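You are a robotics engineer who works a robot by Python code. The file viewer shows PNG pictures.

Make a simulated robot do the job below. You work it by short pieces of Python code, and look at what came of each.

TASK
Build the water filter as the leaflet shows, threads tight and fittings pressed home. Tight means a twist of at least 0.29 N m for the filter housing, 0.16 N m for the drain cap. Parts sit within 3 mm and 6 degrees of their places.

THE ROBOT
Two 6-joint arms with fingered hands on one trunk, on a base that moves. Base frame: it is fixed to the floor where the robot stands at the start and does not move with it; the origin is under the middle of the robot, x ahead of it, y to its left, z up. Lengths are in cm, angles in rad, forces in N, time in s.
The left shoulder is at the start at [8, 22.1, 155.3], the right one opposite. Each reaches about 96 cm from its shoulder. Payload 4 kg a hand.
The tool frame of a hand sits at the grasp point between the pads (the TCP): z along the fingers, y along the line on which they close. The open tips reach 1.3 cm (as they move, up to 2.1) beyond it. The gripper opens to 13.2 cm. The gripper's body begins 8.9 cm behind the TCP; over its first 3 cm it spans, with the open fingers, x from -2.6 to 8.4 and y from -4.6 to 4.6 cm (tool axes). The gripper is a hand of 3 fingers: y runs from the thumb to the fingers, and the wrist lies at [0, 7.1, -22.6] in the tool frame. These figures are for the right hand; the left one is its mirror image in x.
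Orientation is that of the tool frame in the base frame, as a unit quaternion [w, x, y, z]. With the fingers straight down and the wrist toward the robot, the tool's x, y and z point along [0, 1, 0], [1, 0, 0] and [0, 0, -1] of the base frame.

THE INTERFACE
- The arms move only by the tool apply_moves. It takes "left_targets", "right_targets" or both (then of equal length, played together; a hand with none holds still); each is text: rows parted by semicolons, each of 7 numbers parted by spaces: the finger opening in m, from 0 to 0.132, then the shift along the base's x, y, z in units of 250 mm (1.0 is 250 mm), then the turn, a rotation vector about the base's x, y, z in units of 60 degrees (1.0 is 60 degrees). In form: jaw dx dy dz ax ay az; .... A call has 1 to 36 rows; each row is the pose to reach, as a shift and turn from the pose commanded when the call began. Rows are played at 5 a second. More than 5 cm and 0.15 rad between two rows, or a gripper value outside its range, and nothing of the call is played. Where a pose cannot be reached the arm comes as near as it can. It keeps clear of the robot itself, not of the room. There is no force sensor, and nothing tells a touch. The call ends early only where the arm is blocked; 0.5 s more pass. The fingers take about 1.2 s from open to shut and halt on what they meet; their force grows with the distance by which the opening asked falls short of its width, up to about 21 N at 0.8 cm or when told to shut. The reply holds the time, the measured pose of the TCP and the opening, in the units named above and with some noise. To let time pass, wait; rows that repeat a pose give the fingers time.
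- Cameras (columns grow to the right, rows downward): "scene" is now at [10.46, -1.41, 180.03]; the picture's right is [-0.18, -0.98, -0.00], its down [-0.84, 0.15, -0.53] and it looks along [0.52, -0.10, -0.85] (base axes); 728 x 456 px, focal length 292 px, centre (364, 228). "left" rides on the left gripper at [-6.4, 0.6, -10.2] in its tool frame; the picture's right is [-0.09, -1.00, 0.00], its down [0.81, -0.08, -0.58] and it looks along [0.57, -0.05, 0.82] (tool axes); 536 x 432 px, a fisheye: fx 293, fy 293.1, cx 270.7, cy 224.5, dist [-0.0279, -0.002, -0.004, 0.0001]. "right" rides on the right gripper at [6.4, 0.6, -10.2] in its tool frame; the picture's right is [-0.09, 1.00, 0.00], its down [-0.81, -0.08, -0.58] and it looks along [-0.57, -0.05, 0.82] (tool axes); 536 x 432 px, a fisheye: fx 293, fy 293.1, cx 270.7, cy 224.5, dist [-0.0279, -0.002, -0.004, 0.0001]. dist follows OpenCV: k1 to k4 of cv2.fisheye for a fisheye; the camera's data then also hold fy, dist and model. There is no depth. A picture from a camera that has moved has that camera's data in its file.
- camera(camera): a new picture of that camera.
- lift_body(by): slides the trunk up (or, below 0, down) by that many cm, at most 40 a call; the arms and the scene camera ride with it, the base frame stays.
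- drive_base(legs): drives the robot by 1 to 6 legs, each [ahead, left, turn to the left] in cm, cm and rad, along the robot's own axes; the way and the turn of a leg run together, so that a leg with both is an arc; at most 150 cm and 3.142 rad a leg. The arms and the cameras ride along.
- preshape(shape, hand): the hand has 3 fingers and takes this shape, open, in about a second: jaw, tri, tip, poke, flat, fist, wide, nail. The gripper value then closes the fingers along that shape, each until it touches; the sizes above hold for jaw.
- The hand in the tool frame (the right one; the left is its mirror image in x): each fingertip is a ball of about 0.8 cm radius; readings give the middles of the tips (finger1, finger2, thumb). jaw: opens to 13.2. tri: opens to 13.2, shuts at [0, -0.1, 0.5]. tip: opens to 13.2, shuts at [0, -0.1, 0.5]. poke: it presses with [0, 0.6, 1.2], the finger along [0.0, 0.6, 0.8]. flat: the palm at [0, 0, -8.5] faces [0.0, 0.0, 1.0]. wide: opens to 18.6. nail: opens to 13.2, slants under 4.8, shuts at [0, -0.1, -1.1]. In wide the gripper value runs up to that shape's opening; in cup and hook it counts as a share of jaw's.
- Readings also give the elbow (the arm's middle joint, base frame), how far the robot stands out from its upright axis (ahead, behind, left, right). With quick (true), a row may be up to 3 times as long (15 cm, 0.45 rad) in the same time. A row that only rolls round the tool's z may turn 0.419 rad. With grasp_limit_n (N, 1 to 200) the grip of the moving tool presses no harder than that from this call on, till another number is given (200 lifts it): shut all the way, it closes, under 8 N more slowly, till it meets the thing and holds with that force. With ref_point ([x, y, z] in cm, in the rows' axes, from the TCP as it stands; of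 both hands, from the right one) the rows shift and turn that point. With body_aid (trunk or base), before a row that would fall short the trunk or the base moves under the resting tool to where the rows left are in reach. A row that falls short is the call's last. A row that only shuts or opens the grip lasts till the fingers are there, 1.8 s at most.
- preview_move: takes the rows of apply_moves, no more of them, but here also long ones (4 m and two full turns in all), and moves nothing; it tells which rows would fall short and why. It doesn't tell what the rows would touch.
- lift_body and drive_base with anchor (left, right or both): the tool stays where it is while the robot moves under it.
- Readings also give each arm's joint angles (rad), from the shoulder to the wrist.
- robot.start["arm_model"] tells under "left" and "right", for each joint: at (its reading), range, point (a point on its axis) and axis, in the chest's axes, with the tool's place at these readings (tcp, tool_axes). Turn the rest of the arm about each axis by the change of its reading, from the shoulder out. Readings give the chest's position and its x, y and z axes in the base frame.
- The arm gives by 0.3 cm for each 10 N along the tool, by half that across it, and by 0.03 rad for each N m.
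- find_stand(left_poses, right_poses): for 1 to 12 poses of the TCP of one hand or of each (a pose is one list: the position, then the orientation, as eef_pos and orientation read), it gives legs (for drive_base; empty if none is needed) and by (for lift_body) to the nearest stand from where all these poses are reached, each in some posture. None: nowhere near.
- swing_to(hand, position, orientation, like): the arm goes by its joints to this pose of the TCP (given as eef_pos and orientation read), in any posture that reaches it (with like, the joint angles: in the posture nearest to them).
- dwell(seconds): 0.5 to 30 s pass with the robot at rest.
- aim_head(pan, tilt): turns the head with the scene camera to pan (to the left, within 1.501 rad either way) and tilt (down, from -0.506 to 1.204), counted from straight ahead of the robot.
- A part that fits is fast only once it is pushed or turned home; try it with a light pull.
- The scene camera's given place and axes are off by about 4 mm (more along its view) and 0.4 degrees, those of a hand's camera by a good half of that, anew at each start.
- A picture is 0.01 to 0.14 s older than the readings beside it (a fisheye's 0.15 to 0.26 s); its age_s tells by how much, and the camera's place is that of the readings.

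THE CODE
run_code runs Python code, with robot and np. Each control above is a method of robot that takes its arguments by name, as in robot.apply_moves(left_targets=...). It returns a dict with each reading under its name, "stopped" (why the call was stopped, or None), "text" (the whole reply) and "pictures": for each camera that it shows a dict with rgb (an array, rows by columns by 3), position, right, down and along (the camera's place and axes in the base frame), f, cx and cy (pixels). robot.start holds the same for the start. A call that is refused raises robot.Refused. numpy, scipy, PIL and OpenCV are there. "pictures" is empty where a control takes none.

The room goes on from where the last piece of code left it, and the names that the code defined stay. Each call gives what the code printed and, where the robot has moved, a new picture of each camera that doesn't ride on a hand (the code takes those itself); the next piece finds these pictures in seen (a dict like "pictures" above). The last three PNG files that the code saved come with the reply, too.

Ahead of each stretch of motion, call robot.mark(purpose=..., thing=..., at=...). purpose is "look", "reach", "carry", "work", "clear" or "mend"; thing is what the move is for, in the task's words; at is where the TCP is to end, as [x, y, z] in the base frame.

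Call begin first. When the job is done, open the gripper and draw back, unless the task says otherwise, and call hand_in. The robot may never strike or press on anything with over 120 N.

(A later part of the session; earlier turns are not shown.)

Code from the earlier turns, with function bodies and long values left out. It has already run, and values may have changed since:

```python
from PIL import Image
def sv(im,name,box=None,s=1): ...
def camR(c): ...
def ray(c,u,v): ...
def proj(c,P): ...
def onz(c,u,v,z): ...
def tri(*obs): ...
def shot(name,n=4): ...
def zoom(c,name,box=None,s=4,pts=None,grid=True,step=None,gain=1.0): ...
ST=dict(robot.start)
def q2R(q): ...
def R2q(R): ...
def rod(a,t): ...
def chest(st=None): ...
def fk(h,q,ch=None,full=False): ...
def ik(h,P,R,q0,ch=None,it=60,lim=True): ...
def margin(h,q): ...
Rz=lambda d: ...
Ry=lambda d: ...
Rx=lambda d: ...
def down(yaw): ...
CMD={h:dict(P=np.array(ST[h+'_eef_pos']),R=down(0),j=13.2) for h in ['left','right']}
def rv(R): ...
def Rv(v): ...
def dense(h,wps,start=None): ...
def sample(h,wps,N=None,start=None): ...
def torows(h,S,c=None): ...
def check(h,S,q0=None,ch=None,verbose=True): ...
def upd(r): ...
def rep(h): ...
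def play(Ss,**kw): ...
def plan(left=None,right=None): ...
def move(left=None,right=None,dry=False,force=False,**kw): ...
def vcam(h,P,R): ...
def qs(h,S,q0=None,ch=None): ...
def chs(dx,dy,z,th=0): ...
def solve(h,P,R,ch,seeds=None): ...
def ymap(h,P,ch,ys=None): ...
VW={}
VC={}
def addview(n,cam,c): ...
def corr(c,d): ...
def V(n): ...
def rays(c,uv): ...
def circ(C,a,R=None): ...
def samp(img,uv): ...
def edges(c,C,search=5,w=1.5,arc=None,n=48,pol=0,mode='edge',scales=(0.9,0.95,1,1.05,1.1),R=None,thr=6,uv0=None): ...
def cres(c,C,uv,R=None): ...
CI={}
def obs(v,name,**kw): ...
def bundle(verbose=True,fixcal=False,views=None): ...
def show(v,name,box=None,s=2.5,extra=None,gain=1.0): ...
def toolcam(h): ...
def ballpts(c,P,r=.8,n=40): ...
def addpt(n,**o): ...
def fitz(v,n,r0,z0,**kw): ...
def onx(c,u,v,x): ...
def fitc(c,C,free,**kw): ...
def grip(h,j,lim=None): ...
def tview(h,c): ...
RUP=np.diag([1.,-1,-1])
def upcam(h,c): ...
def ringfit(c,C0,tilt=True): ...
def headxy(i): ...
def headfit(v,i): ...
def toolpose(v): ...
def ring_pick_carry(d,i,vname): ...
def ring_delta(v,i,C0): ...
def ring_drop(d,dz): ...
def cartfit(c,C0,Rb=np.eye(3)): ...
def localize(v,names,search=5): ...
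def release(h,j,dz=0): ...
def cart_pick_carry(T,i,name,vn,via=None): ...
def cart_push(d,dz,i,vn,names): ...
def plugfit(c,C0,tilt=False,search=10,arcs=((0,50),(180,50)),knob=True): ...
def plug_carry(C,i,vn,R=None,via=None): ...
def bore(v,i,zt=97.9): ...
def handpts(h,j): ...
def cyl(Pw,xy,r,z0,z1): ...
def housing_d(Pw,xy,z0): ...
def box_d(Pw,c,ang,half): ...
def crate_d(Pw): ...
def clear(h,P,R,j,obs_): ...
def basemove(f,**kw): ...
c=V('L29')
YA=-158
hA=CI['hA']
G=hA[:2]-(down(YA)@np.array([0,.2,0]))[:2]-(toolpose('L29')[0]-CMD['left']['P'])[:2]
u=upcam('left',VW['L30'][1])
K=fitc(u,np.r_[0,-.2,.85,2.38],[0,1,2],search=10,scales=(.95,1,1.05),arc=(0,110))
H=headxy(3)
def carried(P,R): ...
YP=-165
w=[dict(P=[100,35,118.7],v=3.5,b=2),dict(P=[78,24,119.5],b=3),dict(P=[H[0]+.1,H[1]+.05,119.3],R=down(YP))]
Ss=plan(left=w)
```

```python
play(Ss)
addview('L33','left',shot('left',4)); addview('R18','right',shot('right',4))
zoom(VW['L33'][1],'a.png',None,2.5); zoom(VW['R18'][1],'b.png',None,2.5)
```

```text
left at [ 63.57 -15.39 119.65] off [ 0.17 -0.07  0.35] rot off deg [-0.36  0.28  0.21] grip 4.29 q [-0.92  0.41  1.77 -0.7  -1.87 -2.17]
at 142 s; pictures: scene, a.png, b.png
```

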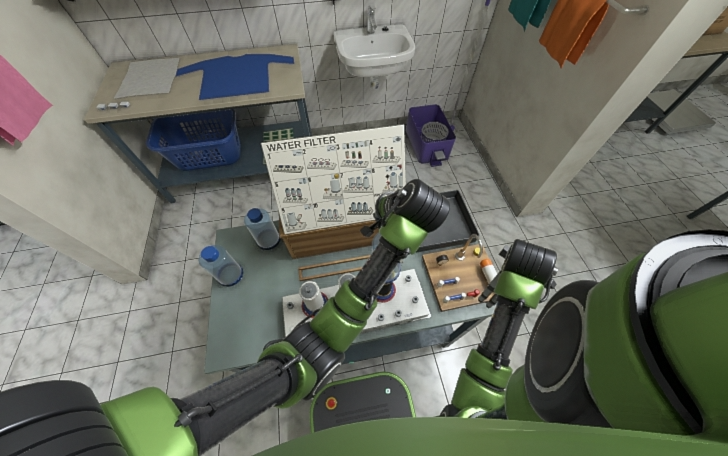

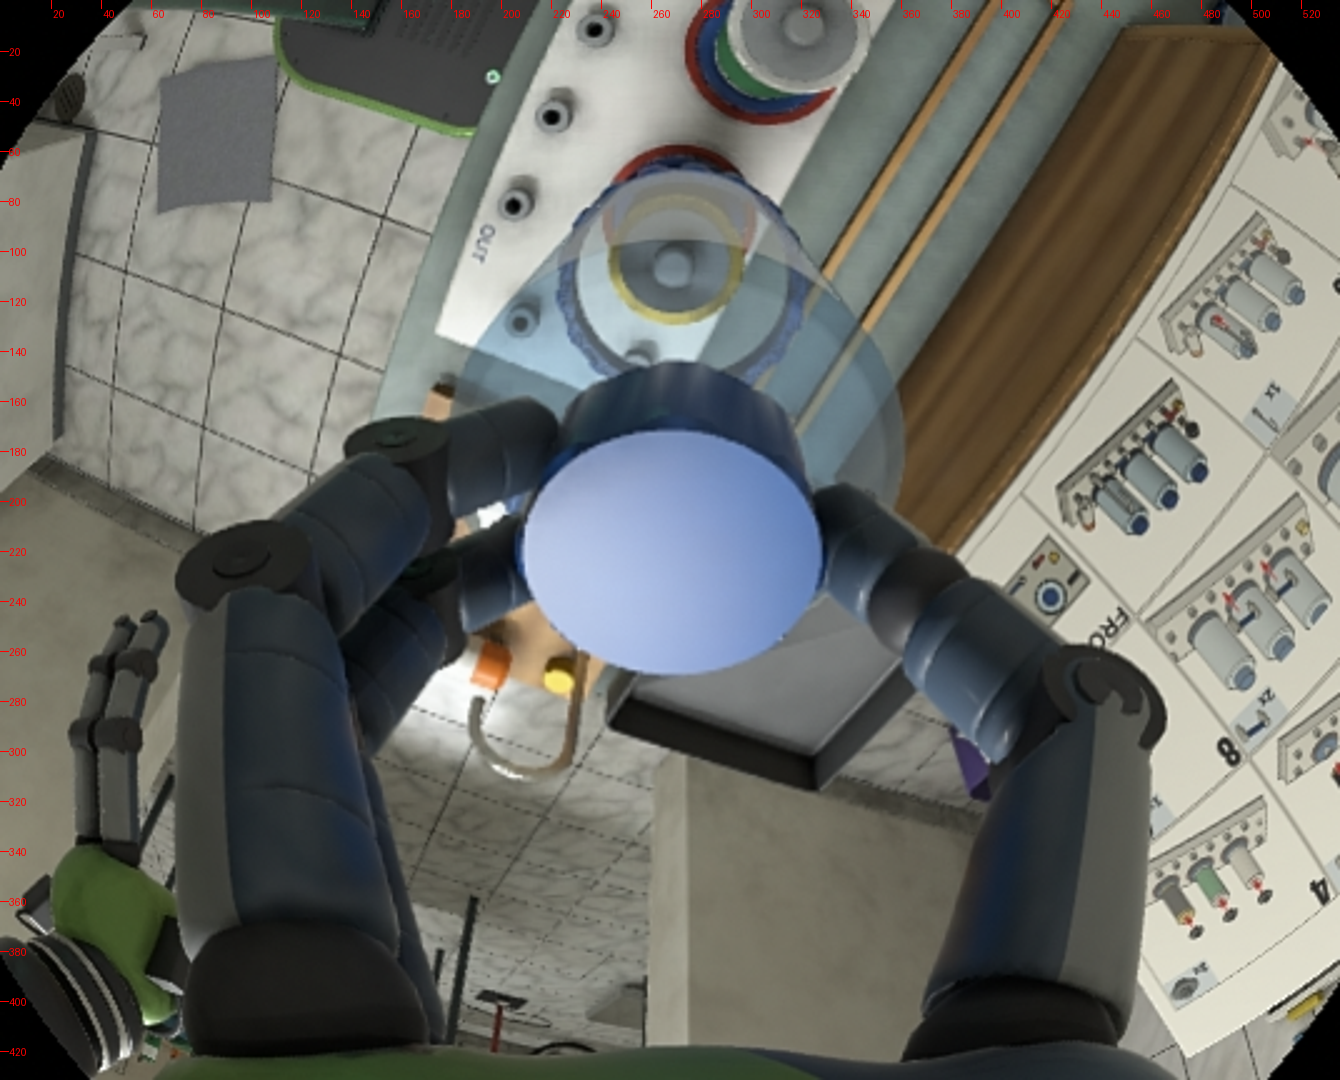

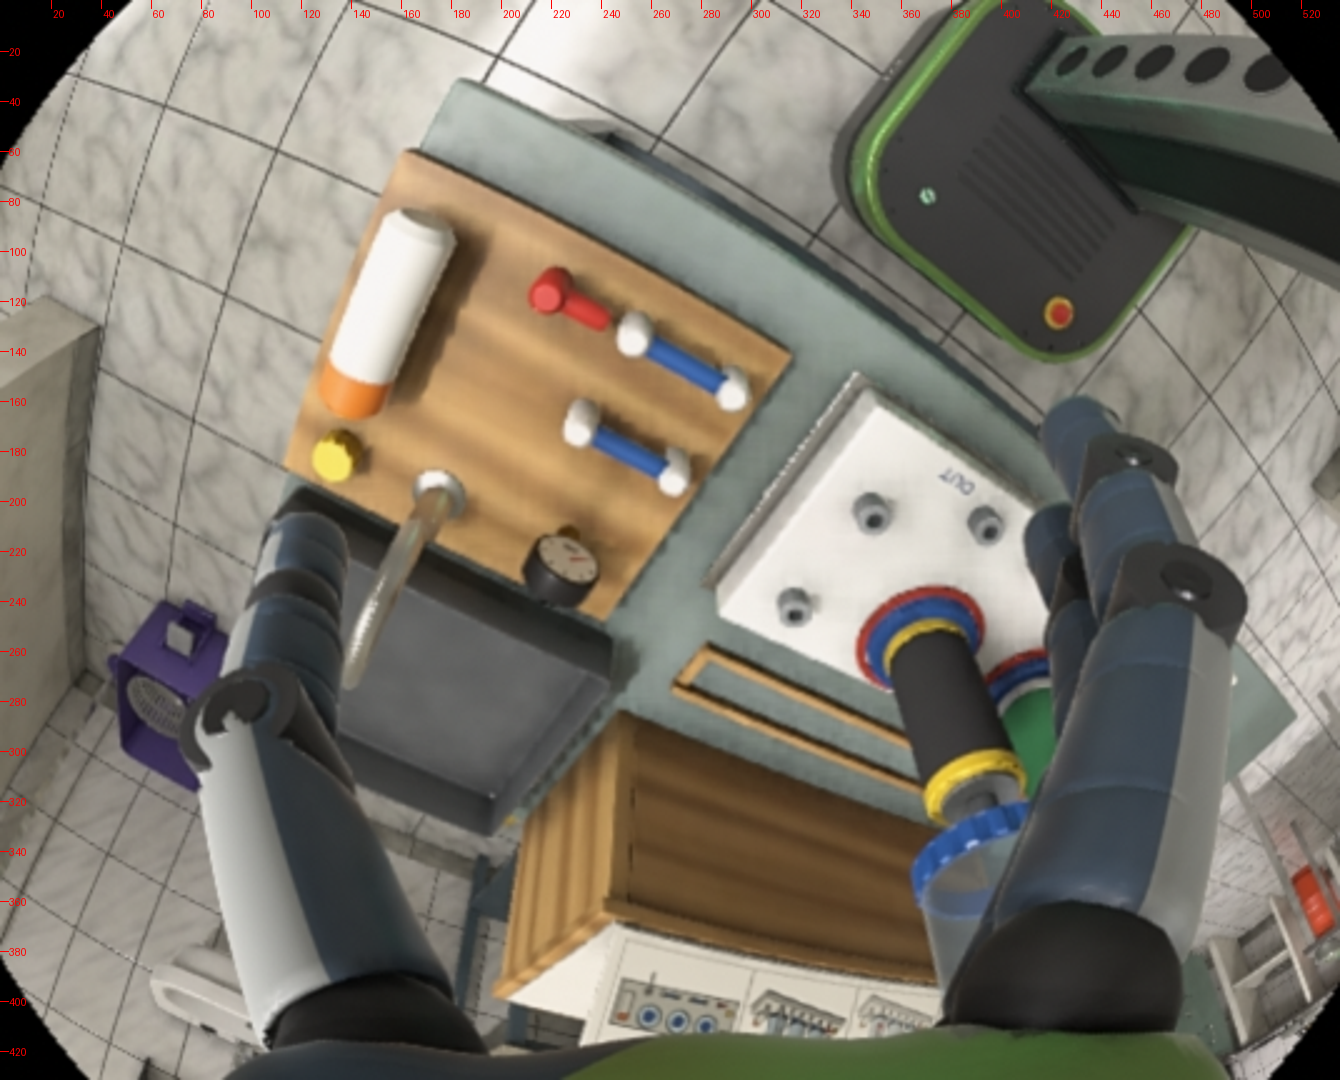

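```python
a=zoom(VW['L31'][1],None,(210,50,335,165),6); b=zoom(VW['L33'][1],None,(210,50,335,165),6)
I=Image.new('RGB',(1500,690)); I.paste(a,(0,0)); I.paste(b,(750,0)); I.save('a.png')
def hfit(v,K0=(0,-.2,.85),B0=(0,-.1)):
    u=upcam('left',VW[v][1]); K=fitc(u,np.r_[K0,2.38],[0,1,2],search=3,scales=(1,),arc=(0,75))[0]
    B=fitc(u,np.r_[B0,K[2]-17.45,4.52],[0,1],search=4,scales=(1,),arc=(180,55),pol=-1,thr=3)
    return K[:3],B[0][:3],B[2]
for v in['L30','L31','L32','L33']: print(v,hfit(v))
localize('L33',['p4','p5','p6']); localize('R18',['pf1','pf2','p6'])
K,B,e=hfit('L33'); P,R=toolpose('L33'); print('tool',P,CMD['left']['P'],'knob',P+R@(RUP@K),'bottom',P+R@(RUP@B),headxy(3))
```

```text
L30 (array([ 0.02, -0.23,  0.91]), array([ -0.04,  -0.17, -16.54]), np.float64(0.15551487096245947))
L31 (array([-0.07, -0.28,  1.05]), array([ -0.1 ,  -0.17, -16.4 ]), np.float64(0.15144903827622588))
L32 (array([-0.05, -0.27,  1.02]), array([ -0.12,  -0.08, -16.43]), np.float64(0.21327383470664654))
L33 (array([ 0.04, -0.25,  0.91]), array([ -0.17,  -0.03, -16.54]), np.float64(0.24105836220919752))
L33 VC [-0.11  0.15  0.07 -0.07 -0.02 -0.06] {'p4': 0.09, 'p5': 0.09, 'p6': 0.05}
R18 VC [-0.05 -0.07  0.07  0.03 -0.04  0.01] {'pf1': 0.04, 'pf2': 0.35, 'p6': 0.11}
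tool [ 63.6  -15.45 119.53] [ 63.4  -15.32 119.3 ] knob [ 63.37 -15.55 120.44] bottom [ 63.51 -15.35 102.99] [ 63.3  -15.37]
at 142 s; pictures: a.png
```

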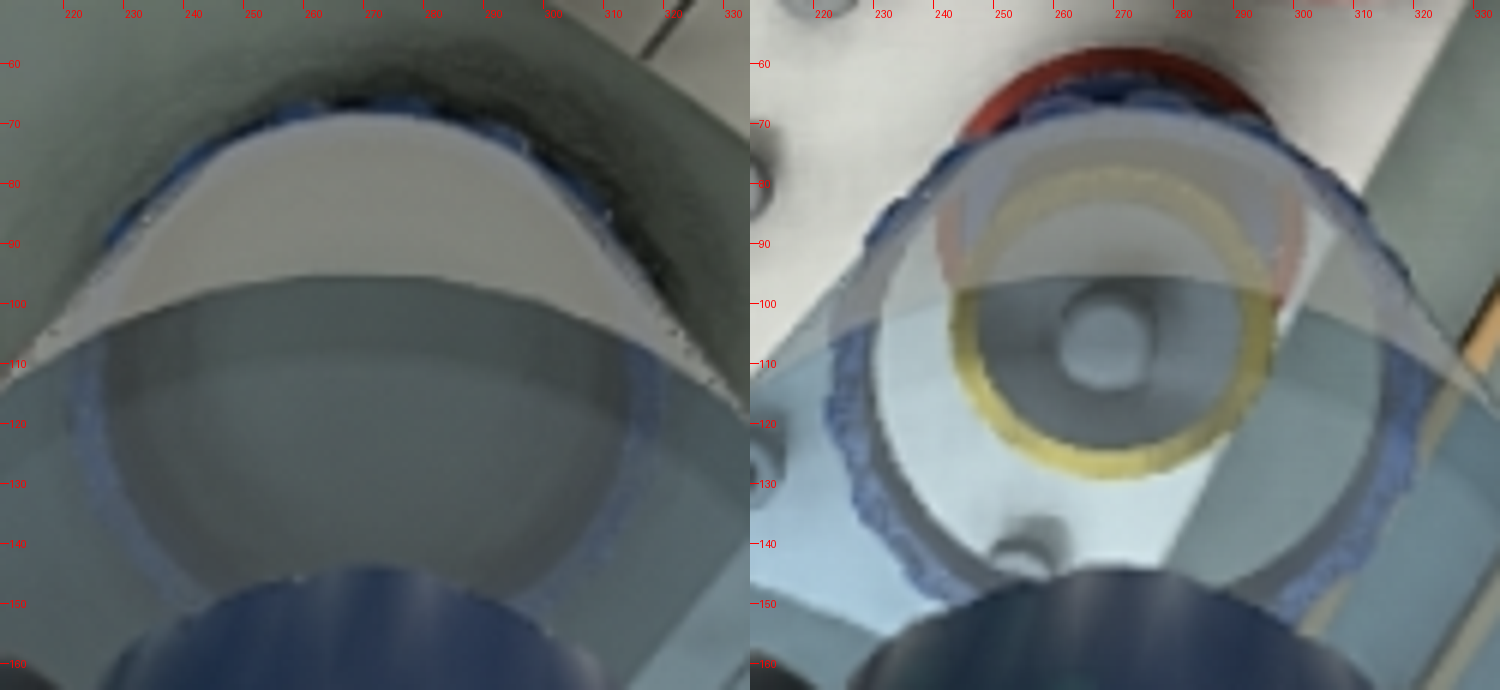

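```python
K0,B0,_=hfit('L30'); P0_,R0_=toolpose('L30'); dW=R0_@(RUP@(B0-K0)); BIAS=RUP@(R0_.T@np.r_[dW[:2],0]); print('bias',BIAS)
Bc=B-BIAS; Bc[2]=K[2]-18.8
Wb=P+R@(RUP@Bc); print('bottom',Wb)
offw=P-CMD['left']['P']
Y0=-125; Rt=down(Y0); G=np.r_[headxy(3),86.3]-Rv(rv(R@CMD['left']['R'].T))@Rt@(RUP@Bc)-offw*[1,1,.5]; print(G)
Pm=CMD['left']['P']+np.r_[headxy(3)-Wb[:2],-3]
w=[dict(P=Pm,v=2.5,b=1.5),dict(P=G,R=Rt,v=2.5)]
Ss=plan(left=w); print(qs('left',Ss['left'])[:,4]); print(robot.preview_move(left_targets=torows('left',Ss['left']))['text'])
```

```text
bias [ 0.04  0.07 -0.  ]
bottom [ 63.43 -15.33 101.64]
[ 63.34 -15.22 104.08]
[-1.85 -1.82 -1.83 -1.86 -1.89 -1.91 -1.93 -1.94]
every row is in reach
left fingertips at the last pose, as now bent (base frame): [[60.8, -16.9, 103.6], [62.8, -18.2, 103.7], [65.0, -12.9, 103.8]]
at 142 s; pictures: scene
```

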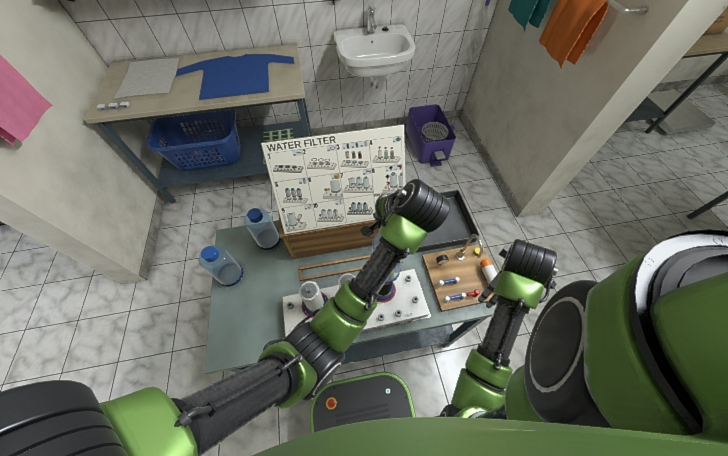

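```python
play(Ss)
addview('L34','left',shot('left',4)); addview('R19','right',shot('right',4))
localize('L34',['p4','p5','p6']); localize('R19',['pf1','pf2','p6'])
K,B,e=hfit('L34'); P,R=toolpose('L34'); Bc=B-BIAS; Bc[2]=K[2]-18.8; Wb=P+R@(RUP@Bc); print(K,B,e,'tool',P,CMD['left']['P'],'knob',P+R@(RUP@K),'bottom',Wb,headxy(3))
print(fitc(V('R19'),np.r_[headxy(3),86.3,4.75],[0,1],search=2,scales=(1,),arc=(180,80),w=1.5))
zoom(VW['L34'][1],'a.png',(170,0,380,180),6); zoom(VW['R19'][1],'b.png',(320,210,430,320),8)
```

```text
left at [ 63.44 -15.15 104.17] off [0.1  0.07 0.09] rot off deg [-0.14 -0.07 -0.02] grip 4.29 q [-0.91  0.43  1.29 -0.68 -1.94 -1.34]
L34 VC [ 0.04 -0.02 -0.03  0.01 -0.01  0.03] {'p5': 0.1, 'p6': 0.1}
R19 VC [-0.04 -0.06  0.06  0.03 -0.04  0.02] {'pf1': 0.04, 'pf2': 0.07, 'p6': 0.12}
[-0.05 -0.26  1.01] [ -0.16  -0.07 -16.44] 0.20205426539163038 tool [ 63.48 -15.01 104.21] [ 63.34 -15.22 104.08] knob [ 63.29 -15.19 105.23] bottom [ 63.25 -14.96  86.43] [ 63.3  -15.37]
(array([ 63.43, -14.78,  86.3 ,   4.75]), 44, np.float64(0.28080091329854123))
at 144 s; pictures: scene, a.png, b.png
```

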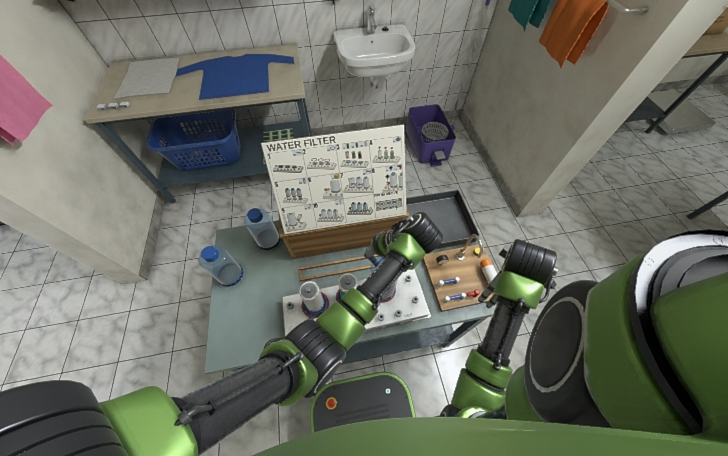

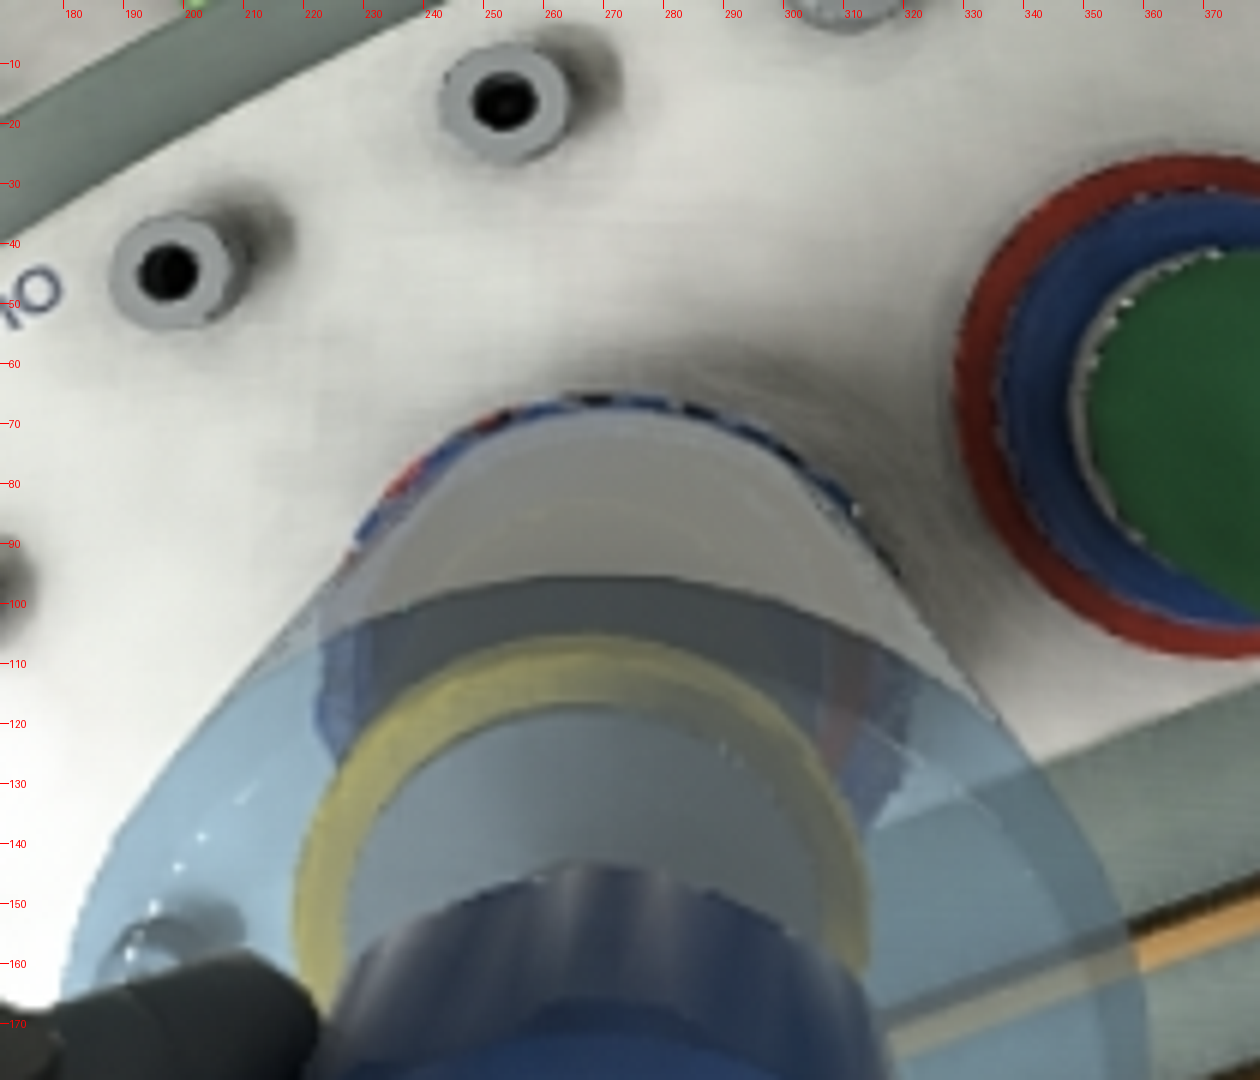

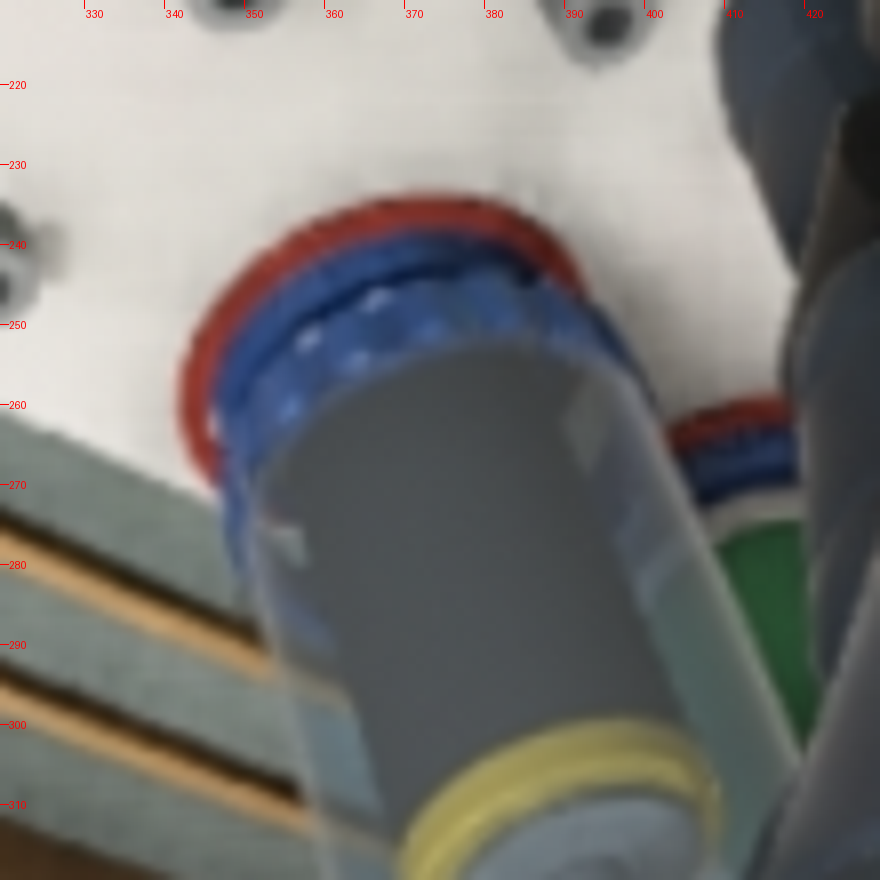

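```python
robot.mark(purpose='carry',thing='filter housing',at=[H[0],H[1],102.6])
Rc=Rx(-.7)@CMD['left']['R']; Pc=CMD['left']['P']+np.array([0,-.21,0])
move(left=[dict(P=Pc+[0,0,-.4],R=Rc,v=.8,b=1),dict(P=Pc+[0,0,-1.65],v=.6)])
def hstate(vn,names=('p5','p6')):
    addview(vn,'left',shot('left',3)); localize(vn,list(names))
    K,B,e=hfit(vn); P,R=toolpose(vn); Bc=B-BIAS; Bc[2]=K[2]-18.8; Wb=P+R@(RUP@Bc)
    print('in hand',K,B,round(e,2),'\n tool',P,'cmd',CMD['left']['P'],'knob',P+R@(RUP@K),'bottom',Wb); return P+R@(RUP@K),Wb
hstate('L35'); addview('R20','right',shot('right',4))
zoom(VW['L35'][1],'a.png',(170,0,380,180),5); zoom(VW['R20'][1],'b.png',(320,210,430,320),8)
```

```text
left at [ 63.3  -15.36 103.27] off [-0.04  0.07  0.84] rot off deg [-0.24 -0.31 -0.02] grip 4.29 q [-0.91  0.43  1.26 -0.67 -1.91 -1.31]
L35 VC [ 0.1  -0.07 -0.01  0.02  0.03  0.02] {'p5': 0.03, 'p6': 0.05}
in hand [-0.03 -0.19  1.03] [ -0.11  -0.04 -16.42] 0.25 
 tool [ 63.41 -15.21 103.25] cmd [ 63.34 -15.43 102.43] knob [ 63.27 -15.34 104.28] bottom [ 63.29 -15.42  85.48]
at 145 s; pictures: scene, a.png, b.png
```

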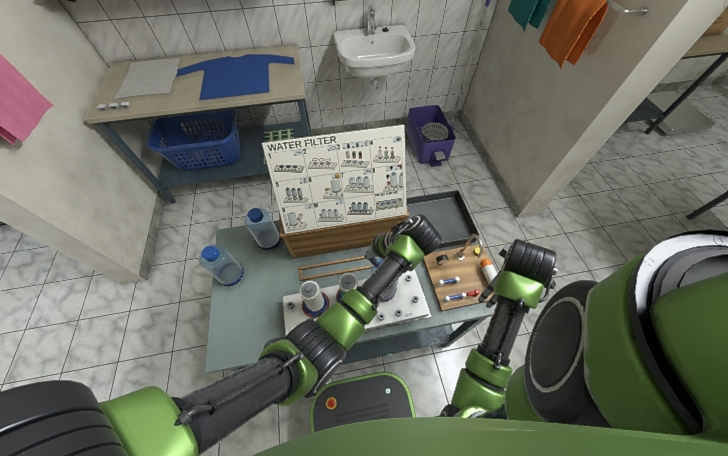

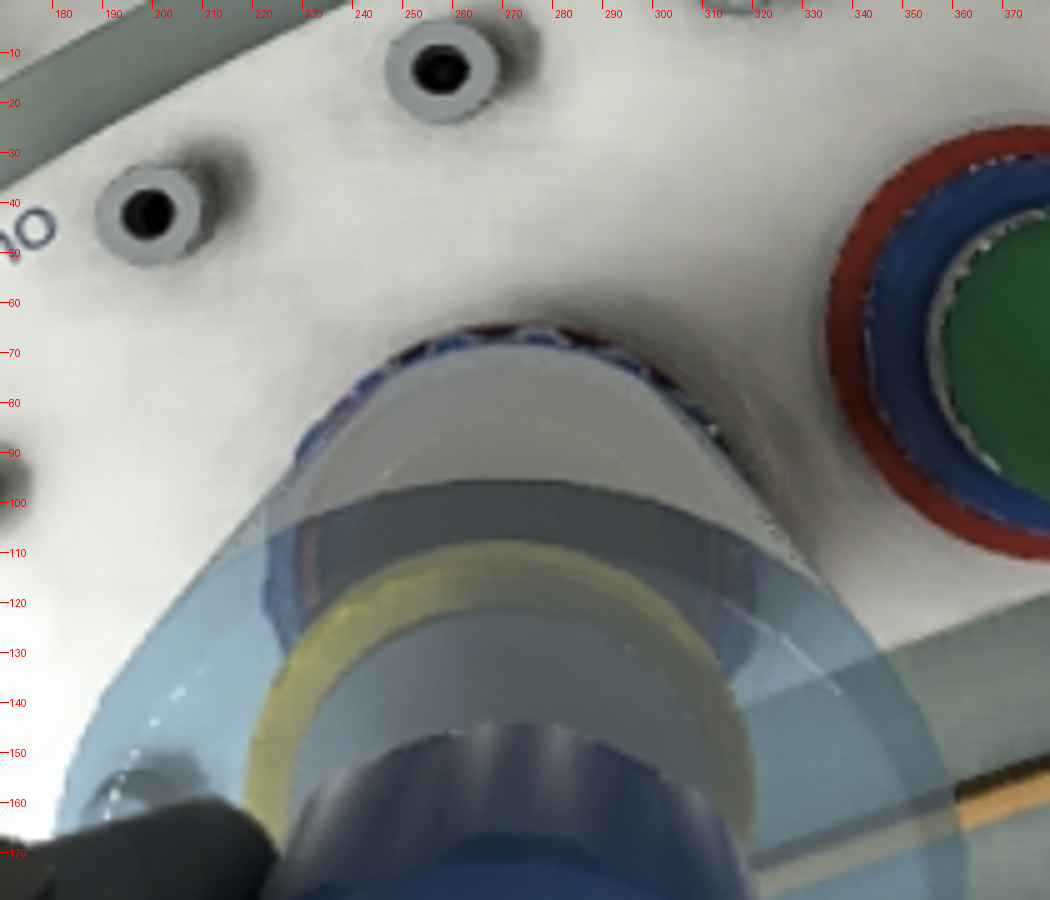

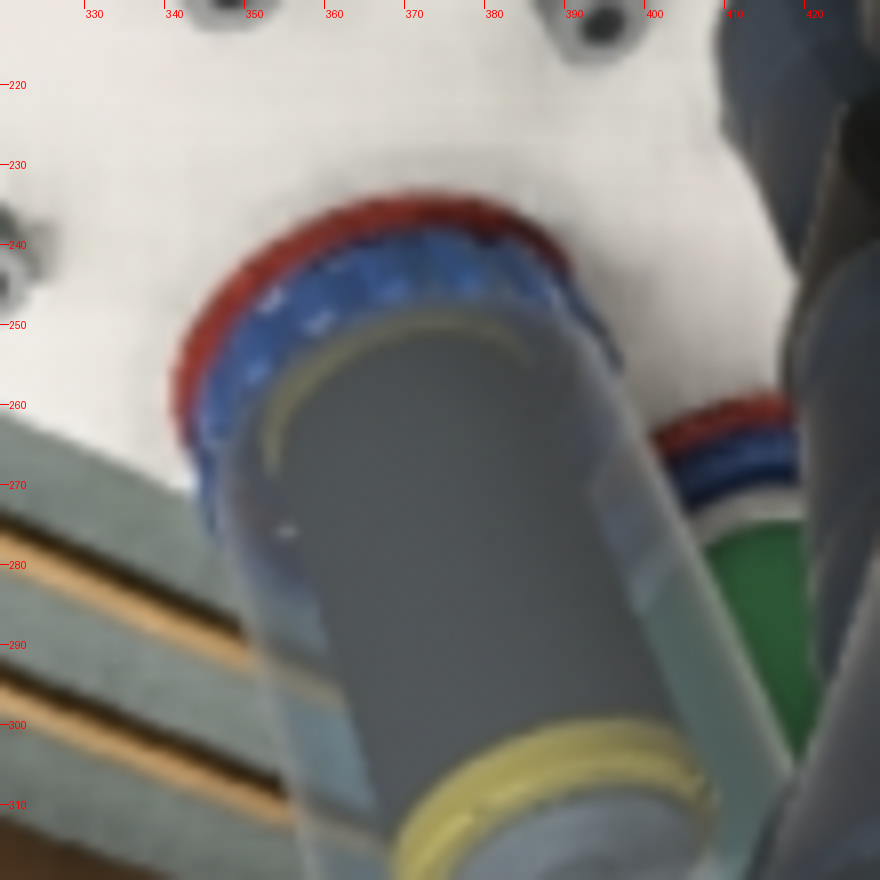

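```python
def twist_rows(h,axis_xy,deg,dz,j=None,w=.135,start=None):
    c=start or CMD[h]; n=max(2,int(np.ceil(abs(np.radians(deg))/w))+1); S=[]
    t=np.arange(1,n+1)/n; v=np.ones(n); v[0]=v[-1]=.5; s=np.cumsum(v)/v.sum()
    for u in s:
        Rr=Rz(deg*u); A=np.r_[axis_xy,c['P'][2]]; S.append((A+Rr@(c['P']-A)+[0,0,dz*u],Rr@c['R'],c['j'] if j is None else j))
    return S
def yawof(R): return np.degrees(np.arctan2(R[1,1],R[0,1]))
robot.mark(purpose='work',thing='filter housing',at=[H[0],H[1],102.5])
AX=CMD['left']['P'][:2]+np.array([63.28-63.41,-15.37+15.21])
st=dict(CMD['left']); st['P']=st['P']+[0,0,.4]
S=[(st['P'],st['R'],0)]+twist_rows('left',AX,-88,-.15,start=st)
check('left',S); print(robot.preview_move(left_targets=torows('left',S))['text'])
```

```text
left 14 rows; margin 0.11 err 0.0000 max dq 0.15 elbow z min 122 q [-0.83  0.2   1.57 -0.25 -1.12 -2.74]
every row is in reach
left fingertips at the last pose, as now bent (base frame): [[61.7, -13.2, 102.4], [60.4, -15.2, 102.4], [65.9, -17.3, 102.4]]
at 145 s; pictures: scene
```

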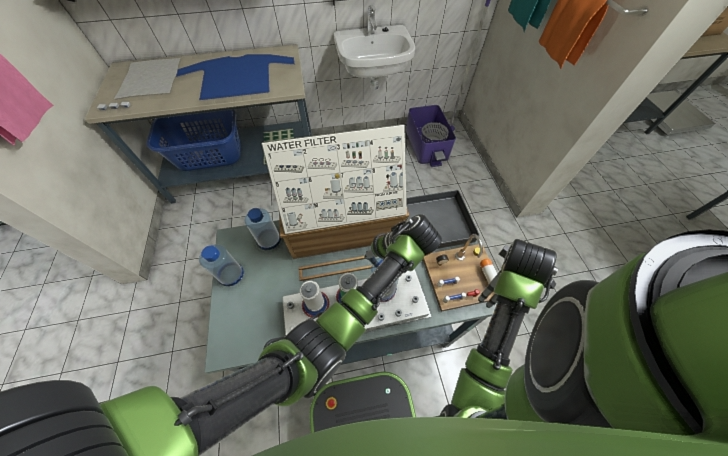

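```python
S=[(st['P'],st['R'],0)]+twist_rows('left',AX,-95,-.15,start=st)
check('left',S); play({'left':S}); print(ST['left_fingertips'])
addview('L36','left',shot('left',3)); addview('R21','right',shot('right',4))
zoom(VW['L36'][1],'a.png',None,2.2); zoom(VW['R21'][1],'b.png',(320,210,430,320),8)
K,B,e=hfit('L36'); P,R=toolpose('L36'); print(K,B,e,P+R@(RUP@K))
```

```text
left 15 rows; margin 0.11 err 0.0000 max dq 0.15 elbow z min 122 q [-0.81  0.19  1.57 -0.15 -1.1  -2.89]
left at [ 63.43 -15.4  103.13] off [0.07 0.33 0.45] rot off deg [-0.34  0.18  0.42] grip 4.25 q [-0.81  0.18  1.61 -0.15 -1.11 -2.88]
[[-1.23, 2.95, 0.35], [1.2, 2.8, 0.46], [0.01, -2.78, 0.3]]
[-0.02 -0.26  1.  ] [ -0.21  -0.13 -16.45] 0.18586394461723094 [ 63.41 -15.23 104.16]
at 148 s; pictures: scene, a.png, b.png
```

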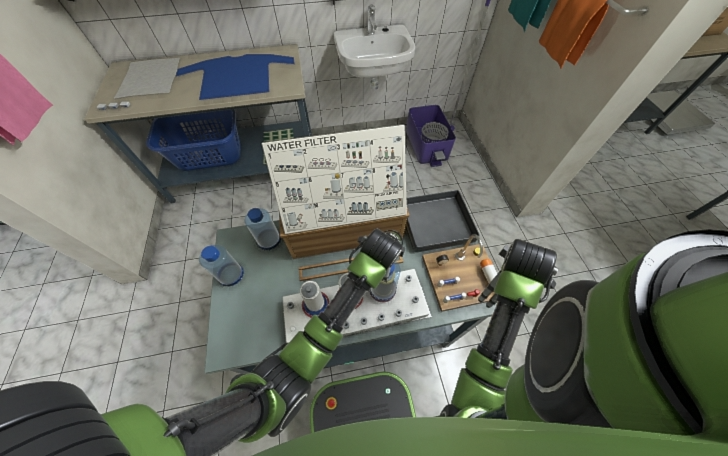

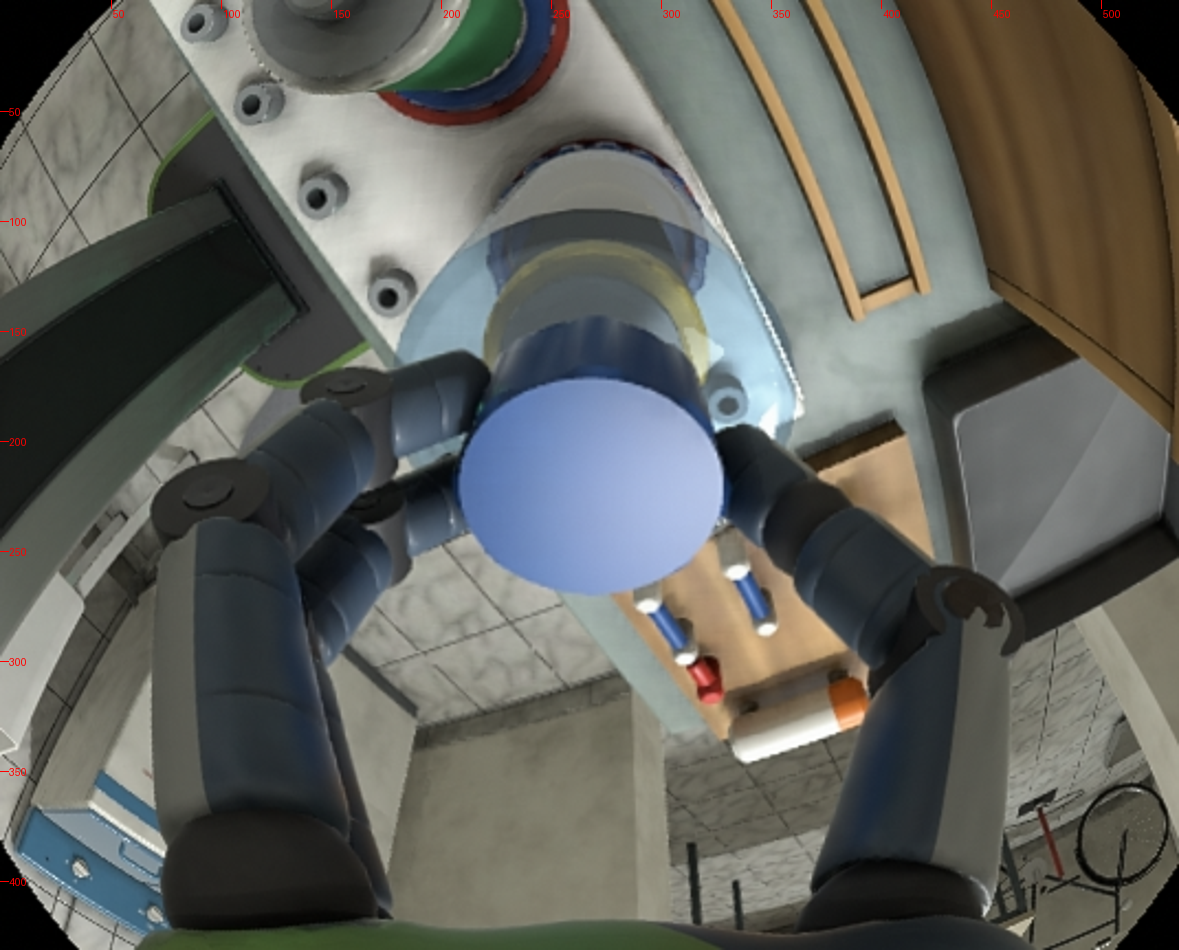

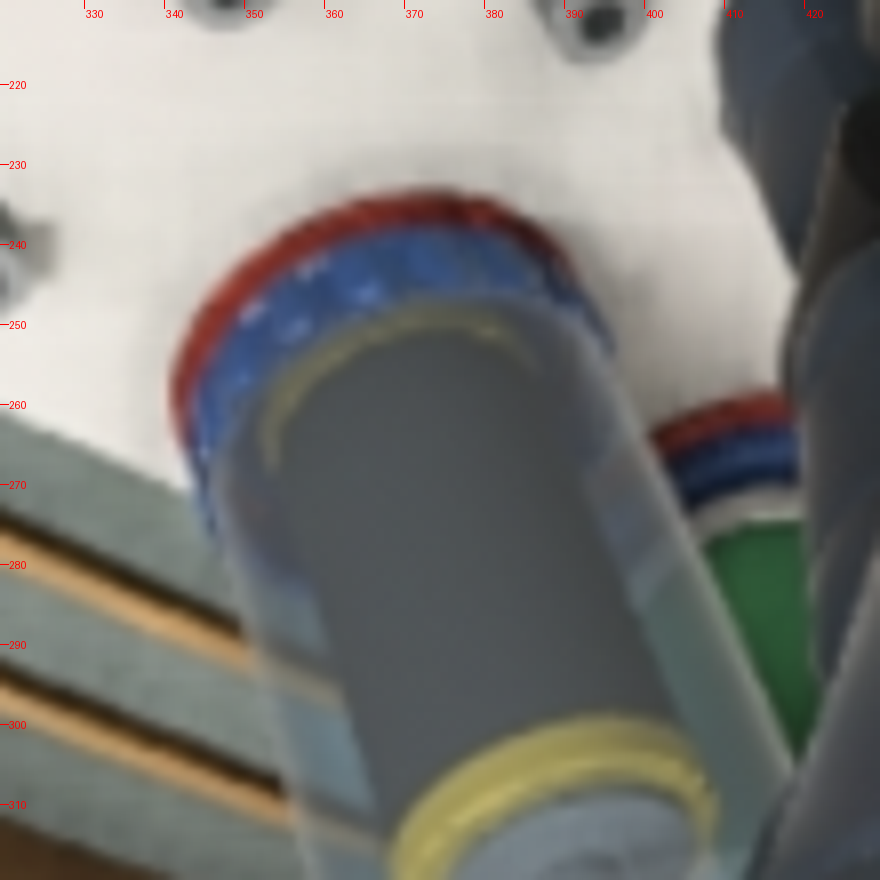

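```python
def rotoff(h): return np.degrees(rv(q2R(ST[h+'_orientation'])@CMD[h]['R'].T))[2]
def roll_rows(h,deg,w,j=None,start=None):
    c=start or CMD[h]; n=max(2,int(np.ceil(abs(np.radians(deg))/w))+1); v=np.ones(n); v[0]=v[-1]=.5; s=np.cumsum(v)/v.sum()
    return [(c['P'],c['R']@Rz(-deg*u),c['j'] if j is None else j) for u in s]
loaded=rotoff('left')
c=CMD['left']; Pc=np.r_[AX,102.95]; Rc=down(yawof(c['R']))
play({'left':[(c['P']+[0,0,.3],c['R'],6.4),(Pc,Rc,6.4)]}); print('twist give',loaded-rotoff('left'))
print(yawof(Rc)); S=roll_rows('left',95,.25); check('left',S)
try: print(robot.preview_move(left_targets=torows('left',S))['text']); play({'left':S})
except robot.Refused as e: print('refused',e)
addview('L37','left',shot('left',3)); print(hfit('L37'))
```

```text
left at [ 63.35 -15.48 103.1 ] off [0.14 0.11 0.15] rot off deg [-0.3   0.37  0.31] grip 6.14 q [-0.82  0.17  1.62 -0.17 -1.11 -2.87]
twist give 0.10386292368093586
139.99799083492826
left 8 rows; margin 0.10 err 0.0000 max dq 0.27 elbow z min 122 q [-0.91  0.45  1.21 -0.67 -1.91 -1.3 ]
every row is in reach
left fingertips at the last pose, as now bent (base frame): [[60.1, -18.1, 102.5], [62.1, -19.4, 102.5], [65.5, -12.3, 102.7]]
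left at [ 63.39 -15.45 103.09] off [0.18 0.14 0.14] rot off deg [-0.29 -0.15  0.31] grip 6.47 q [-0.92  0.43  1.24 -0.67 -1.92 -1.3 ]
(array([-1.04,  0.07,  2.13]), array([ -0.18,   0.07, -15.32]), np.float64(0.25471291789760303))
at 152 s; pictures: scene
```

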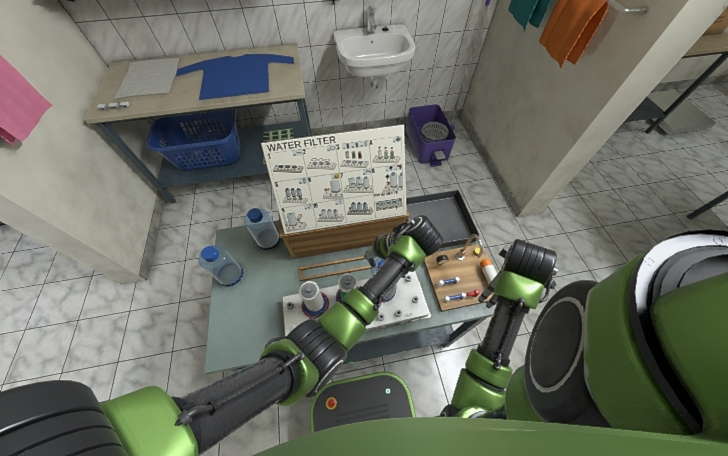

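```python
u=upcam('left',VW['L37'][1]); print(fitc(u,np.r_[0,0,1.05,2.38],[0,1,2],search=8,scales=(1,),arc=(0,110)))
addview('R22','right',shot('right',4))
zoom(VW['L37'][1],'a.png',None,2.2); zoom(VW['R22'][1],'b.png',(320,210,430,320),8)
```

```text
(array([-0.03,  0.13,  1.11,  2.38]), 44, np.float64(0.20127180173103432))
at 152 s; pictures: a.png, b.png
```

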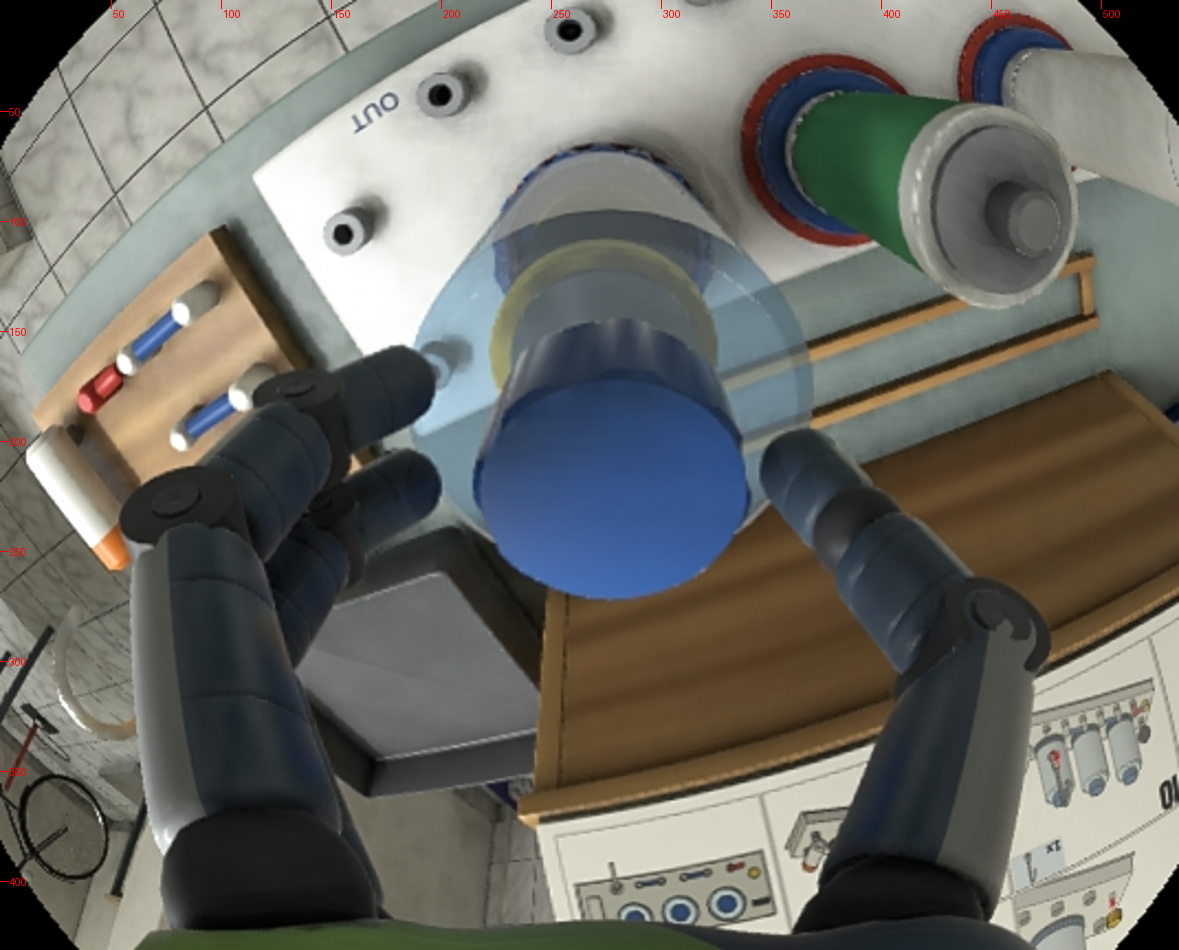

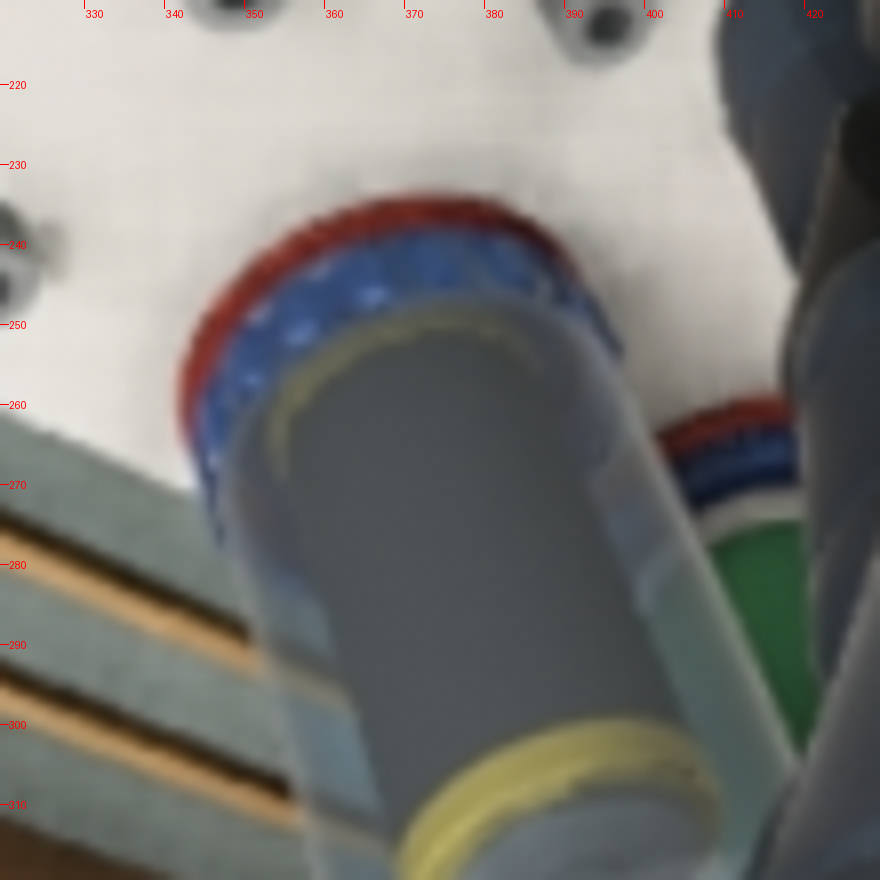

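```python
def knob(h='left',z0=1.0):
    u=upcam(h,shot(h,2)); return fitc(u,np.r_[0,-.05,z0,2.38],[0,1,2],search=9,scales=(.96,1,1.04),arc=(0,80))[0][:3]
def stroke(deg,dz=.15,w=.2,lim=14,h='left',shift=(0,0,0)):
    if np.any(shift): c=CMD[h]; play({h:[(c['P']+shift,c['R'],c['j'])]})
    grip(h,0,lim); c=dict(CMD[h]); r0=rotoff(h); t0=np.array(ST[h+'_fingertips'])
    c['P']=c['P']-[0,0,dz]; c['R']=c['R']@Rz(4)
    play({h:[(c['P'],c['R'],0)]+roll_rows(h,-(deg-4),w,start=c)})
    K=knob(h); print('>> give %.2f deg, tool z %.2f, knob top %.2f'%(rotoff(h)-r0,ST[h+'_eef_pos'][2],ST[h+'_eef_pos'][2]+K[2]),K,'tips moved',(np.array(ST[h+'_fingertips'])-t0)[:,0])
    return rotoff(h)-r0
def back(deg,h='left',j=6.4):
    l=rotoff(h); grip(h,j); print('>> give at release %.2f'%(l-rotoff(h))); play({h:roll_rows(h,deg,.27)})
g=stroke(95,shift=(.05,.1,0))
if g<.4:
    back(95); g=stroke(95)
addview('R23','right',shot('right',4)); zoom(VW['R23'][1],'b.png',(320,210,430,320),8)
```

```text
left at [ 63.29 -15.44 102.95] off [0.03 0.05 0.  ] rot off deg [-0.29 -0.15  0.2 ] grip 6.47 q [-0.92  0.43  1.25 -0.67 -1.92 -1.3 ]
left at [ 63.31 -15.43 102.9 ] off [ 0.05  0.06 -0.05] rot off deg [-0.4  -0.12  0.2 ] grip 4.23 q [-0.92  0.43  1.25 -0.67 -1.92 -1.3 ]
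tips [[-1.19, 2.73, 0.55], [1.23, 2.74, 0.52], [-0.06, -3.16, 0.35]]
left at [ 63.33 -15.49 102.98] off [ 0.07 -0.    0.18] rot off deg [0.22 0.61 0.06] grip 4.23 q [-0.82  0.17  1.61 -0.17 -1.11 -2.88]
>> give -0.14 deg, tool z 102.98, knob top 104.14 [-0.07 -0.05  1.16] tips moved [ 0.   -0.02  0.04]
left at [ 63.37 -15.48 102.95] off [0.11 0.01 0.15] rot off deg [0.12 0.56 0.16] grip 6.63 q [-0.82  0.17  1.61 -0.17 -1.11 -2.88]
tips [[-1.14, 4.18, 0.52], [1.13, 4.13, 0.57], [0.02, -4.19, 0.41]]
>> give at release -0.10
left at [ 63.21 -15.48 102.83] off [-0.05  0.01  0.03] rot off deg [-0.07 -0.22  0.2 ] grip 6.38 q [-0.92  0.43  1.24 -0.68 -1.92 -1.3 ]
left at [ 63.25 -15.51 102.83] off [-0.01 -0.02  0.03] rot off deg [-0.14 -0.07  0.34] grip 4.7 q [-0.92  0.43  1.24 -0.67 -1.92 -1.3 ]
tips [[-1.24, 3.38, 0.58], [1.19, 2.78, 0.49], [0.01, -3.4, 0.47]]
left at [ 63.12 -15.54 102.79] off [-0.14 -0.05  0.14] rot off deg [0.12 0.56 0.31] grip 4.18 q [-0.82  0.17  1.61 -0.17 -1.11 -2.88]
>> give -0.03 deg, tool z 102.79, knob top 103.89 [-0.13  0.01  1.1 ] tips moved [-0.01  0.02  0.02]
at 164 s; pictures: scene, b.png
```

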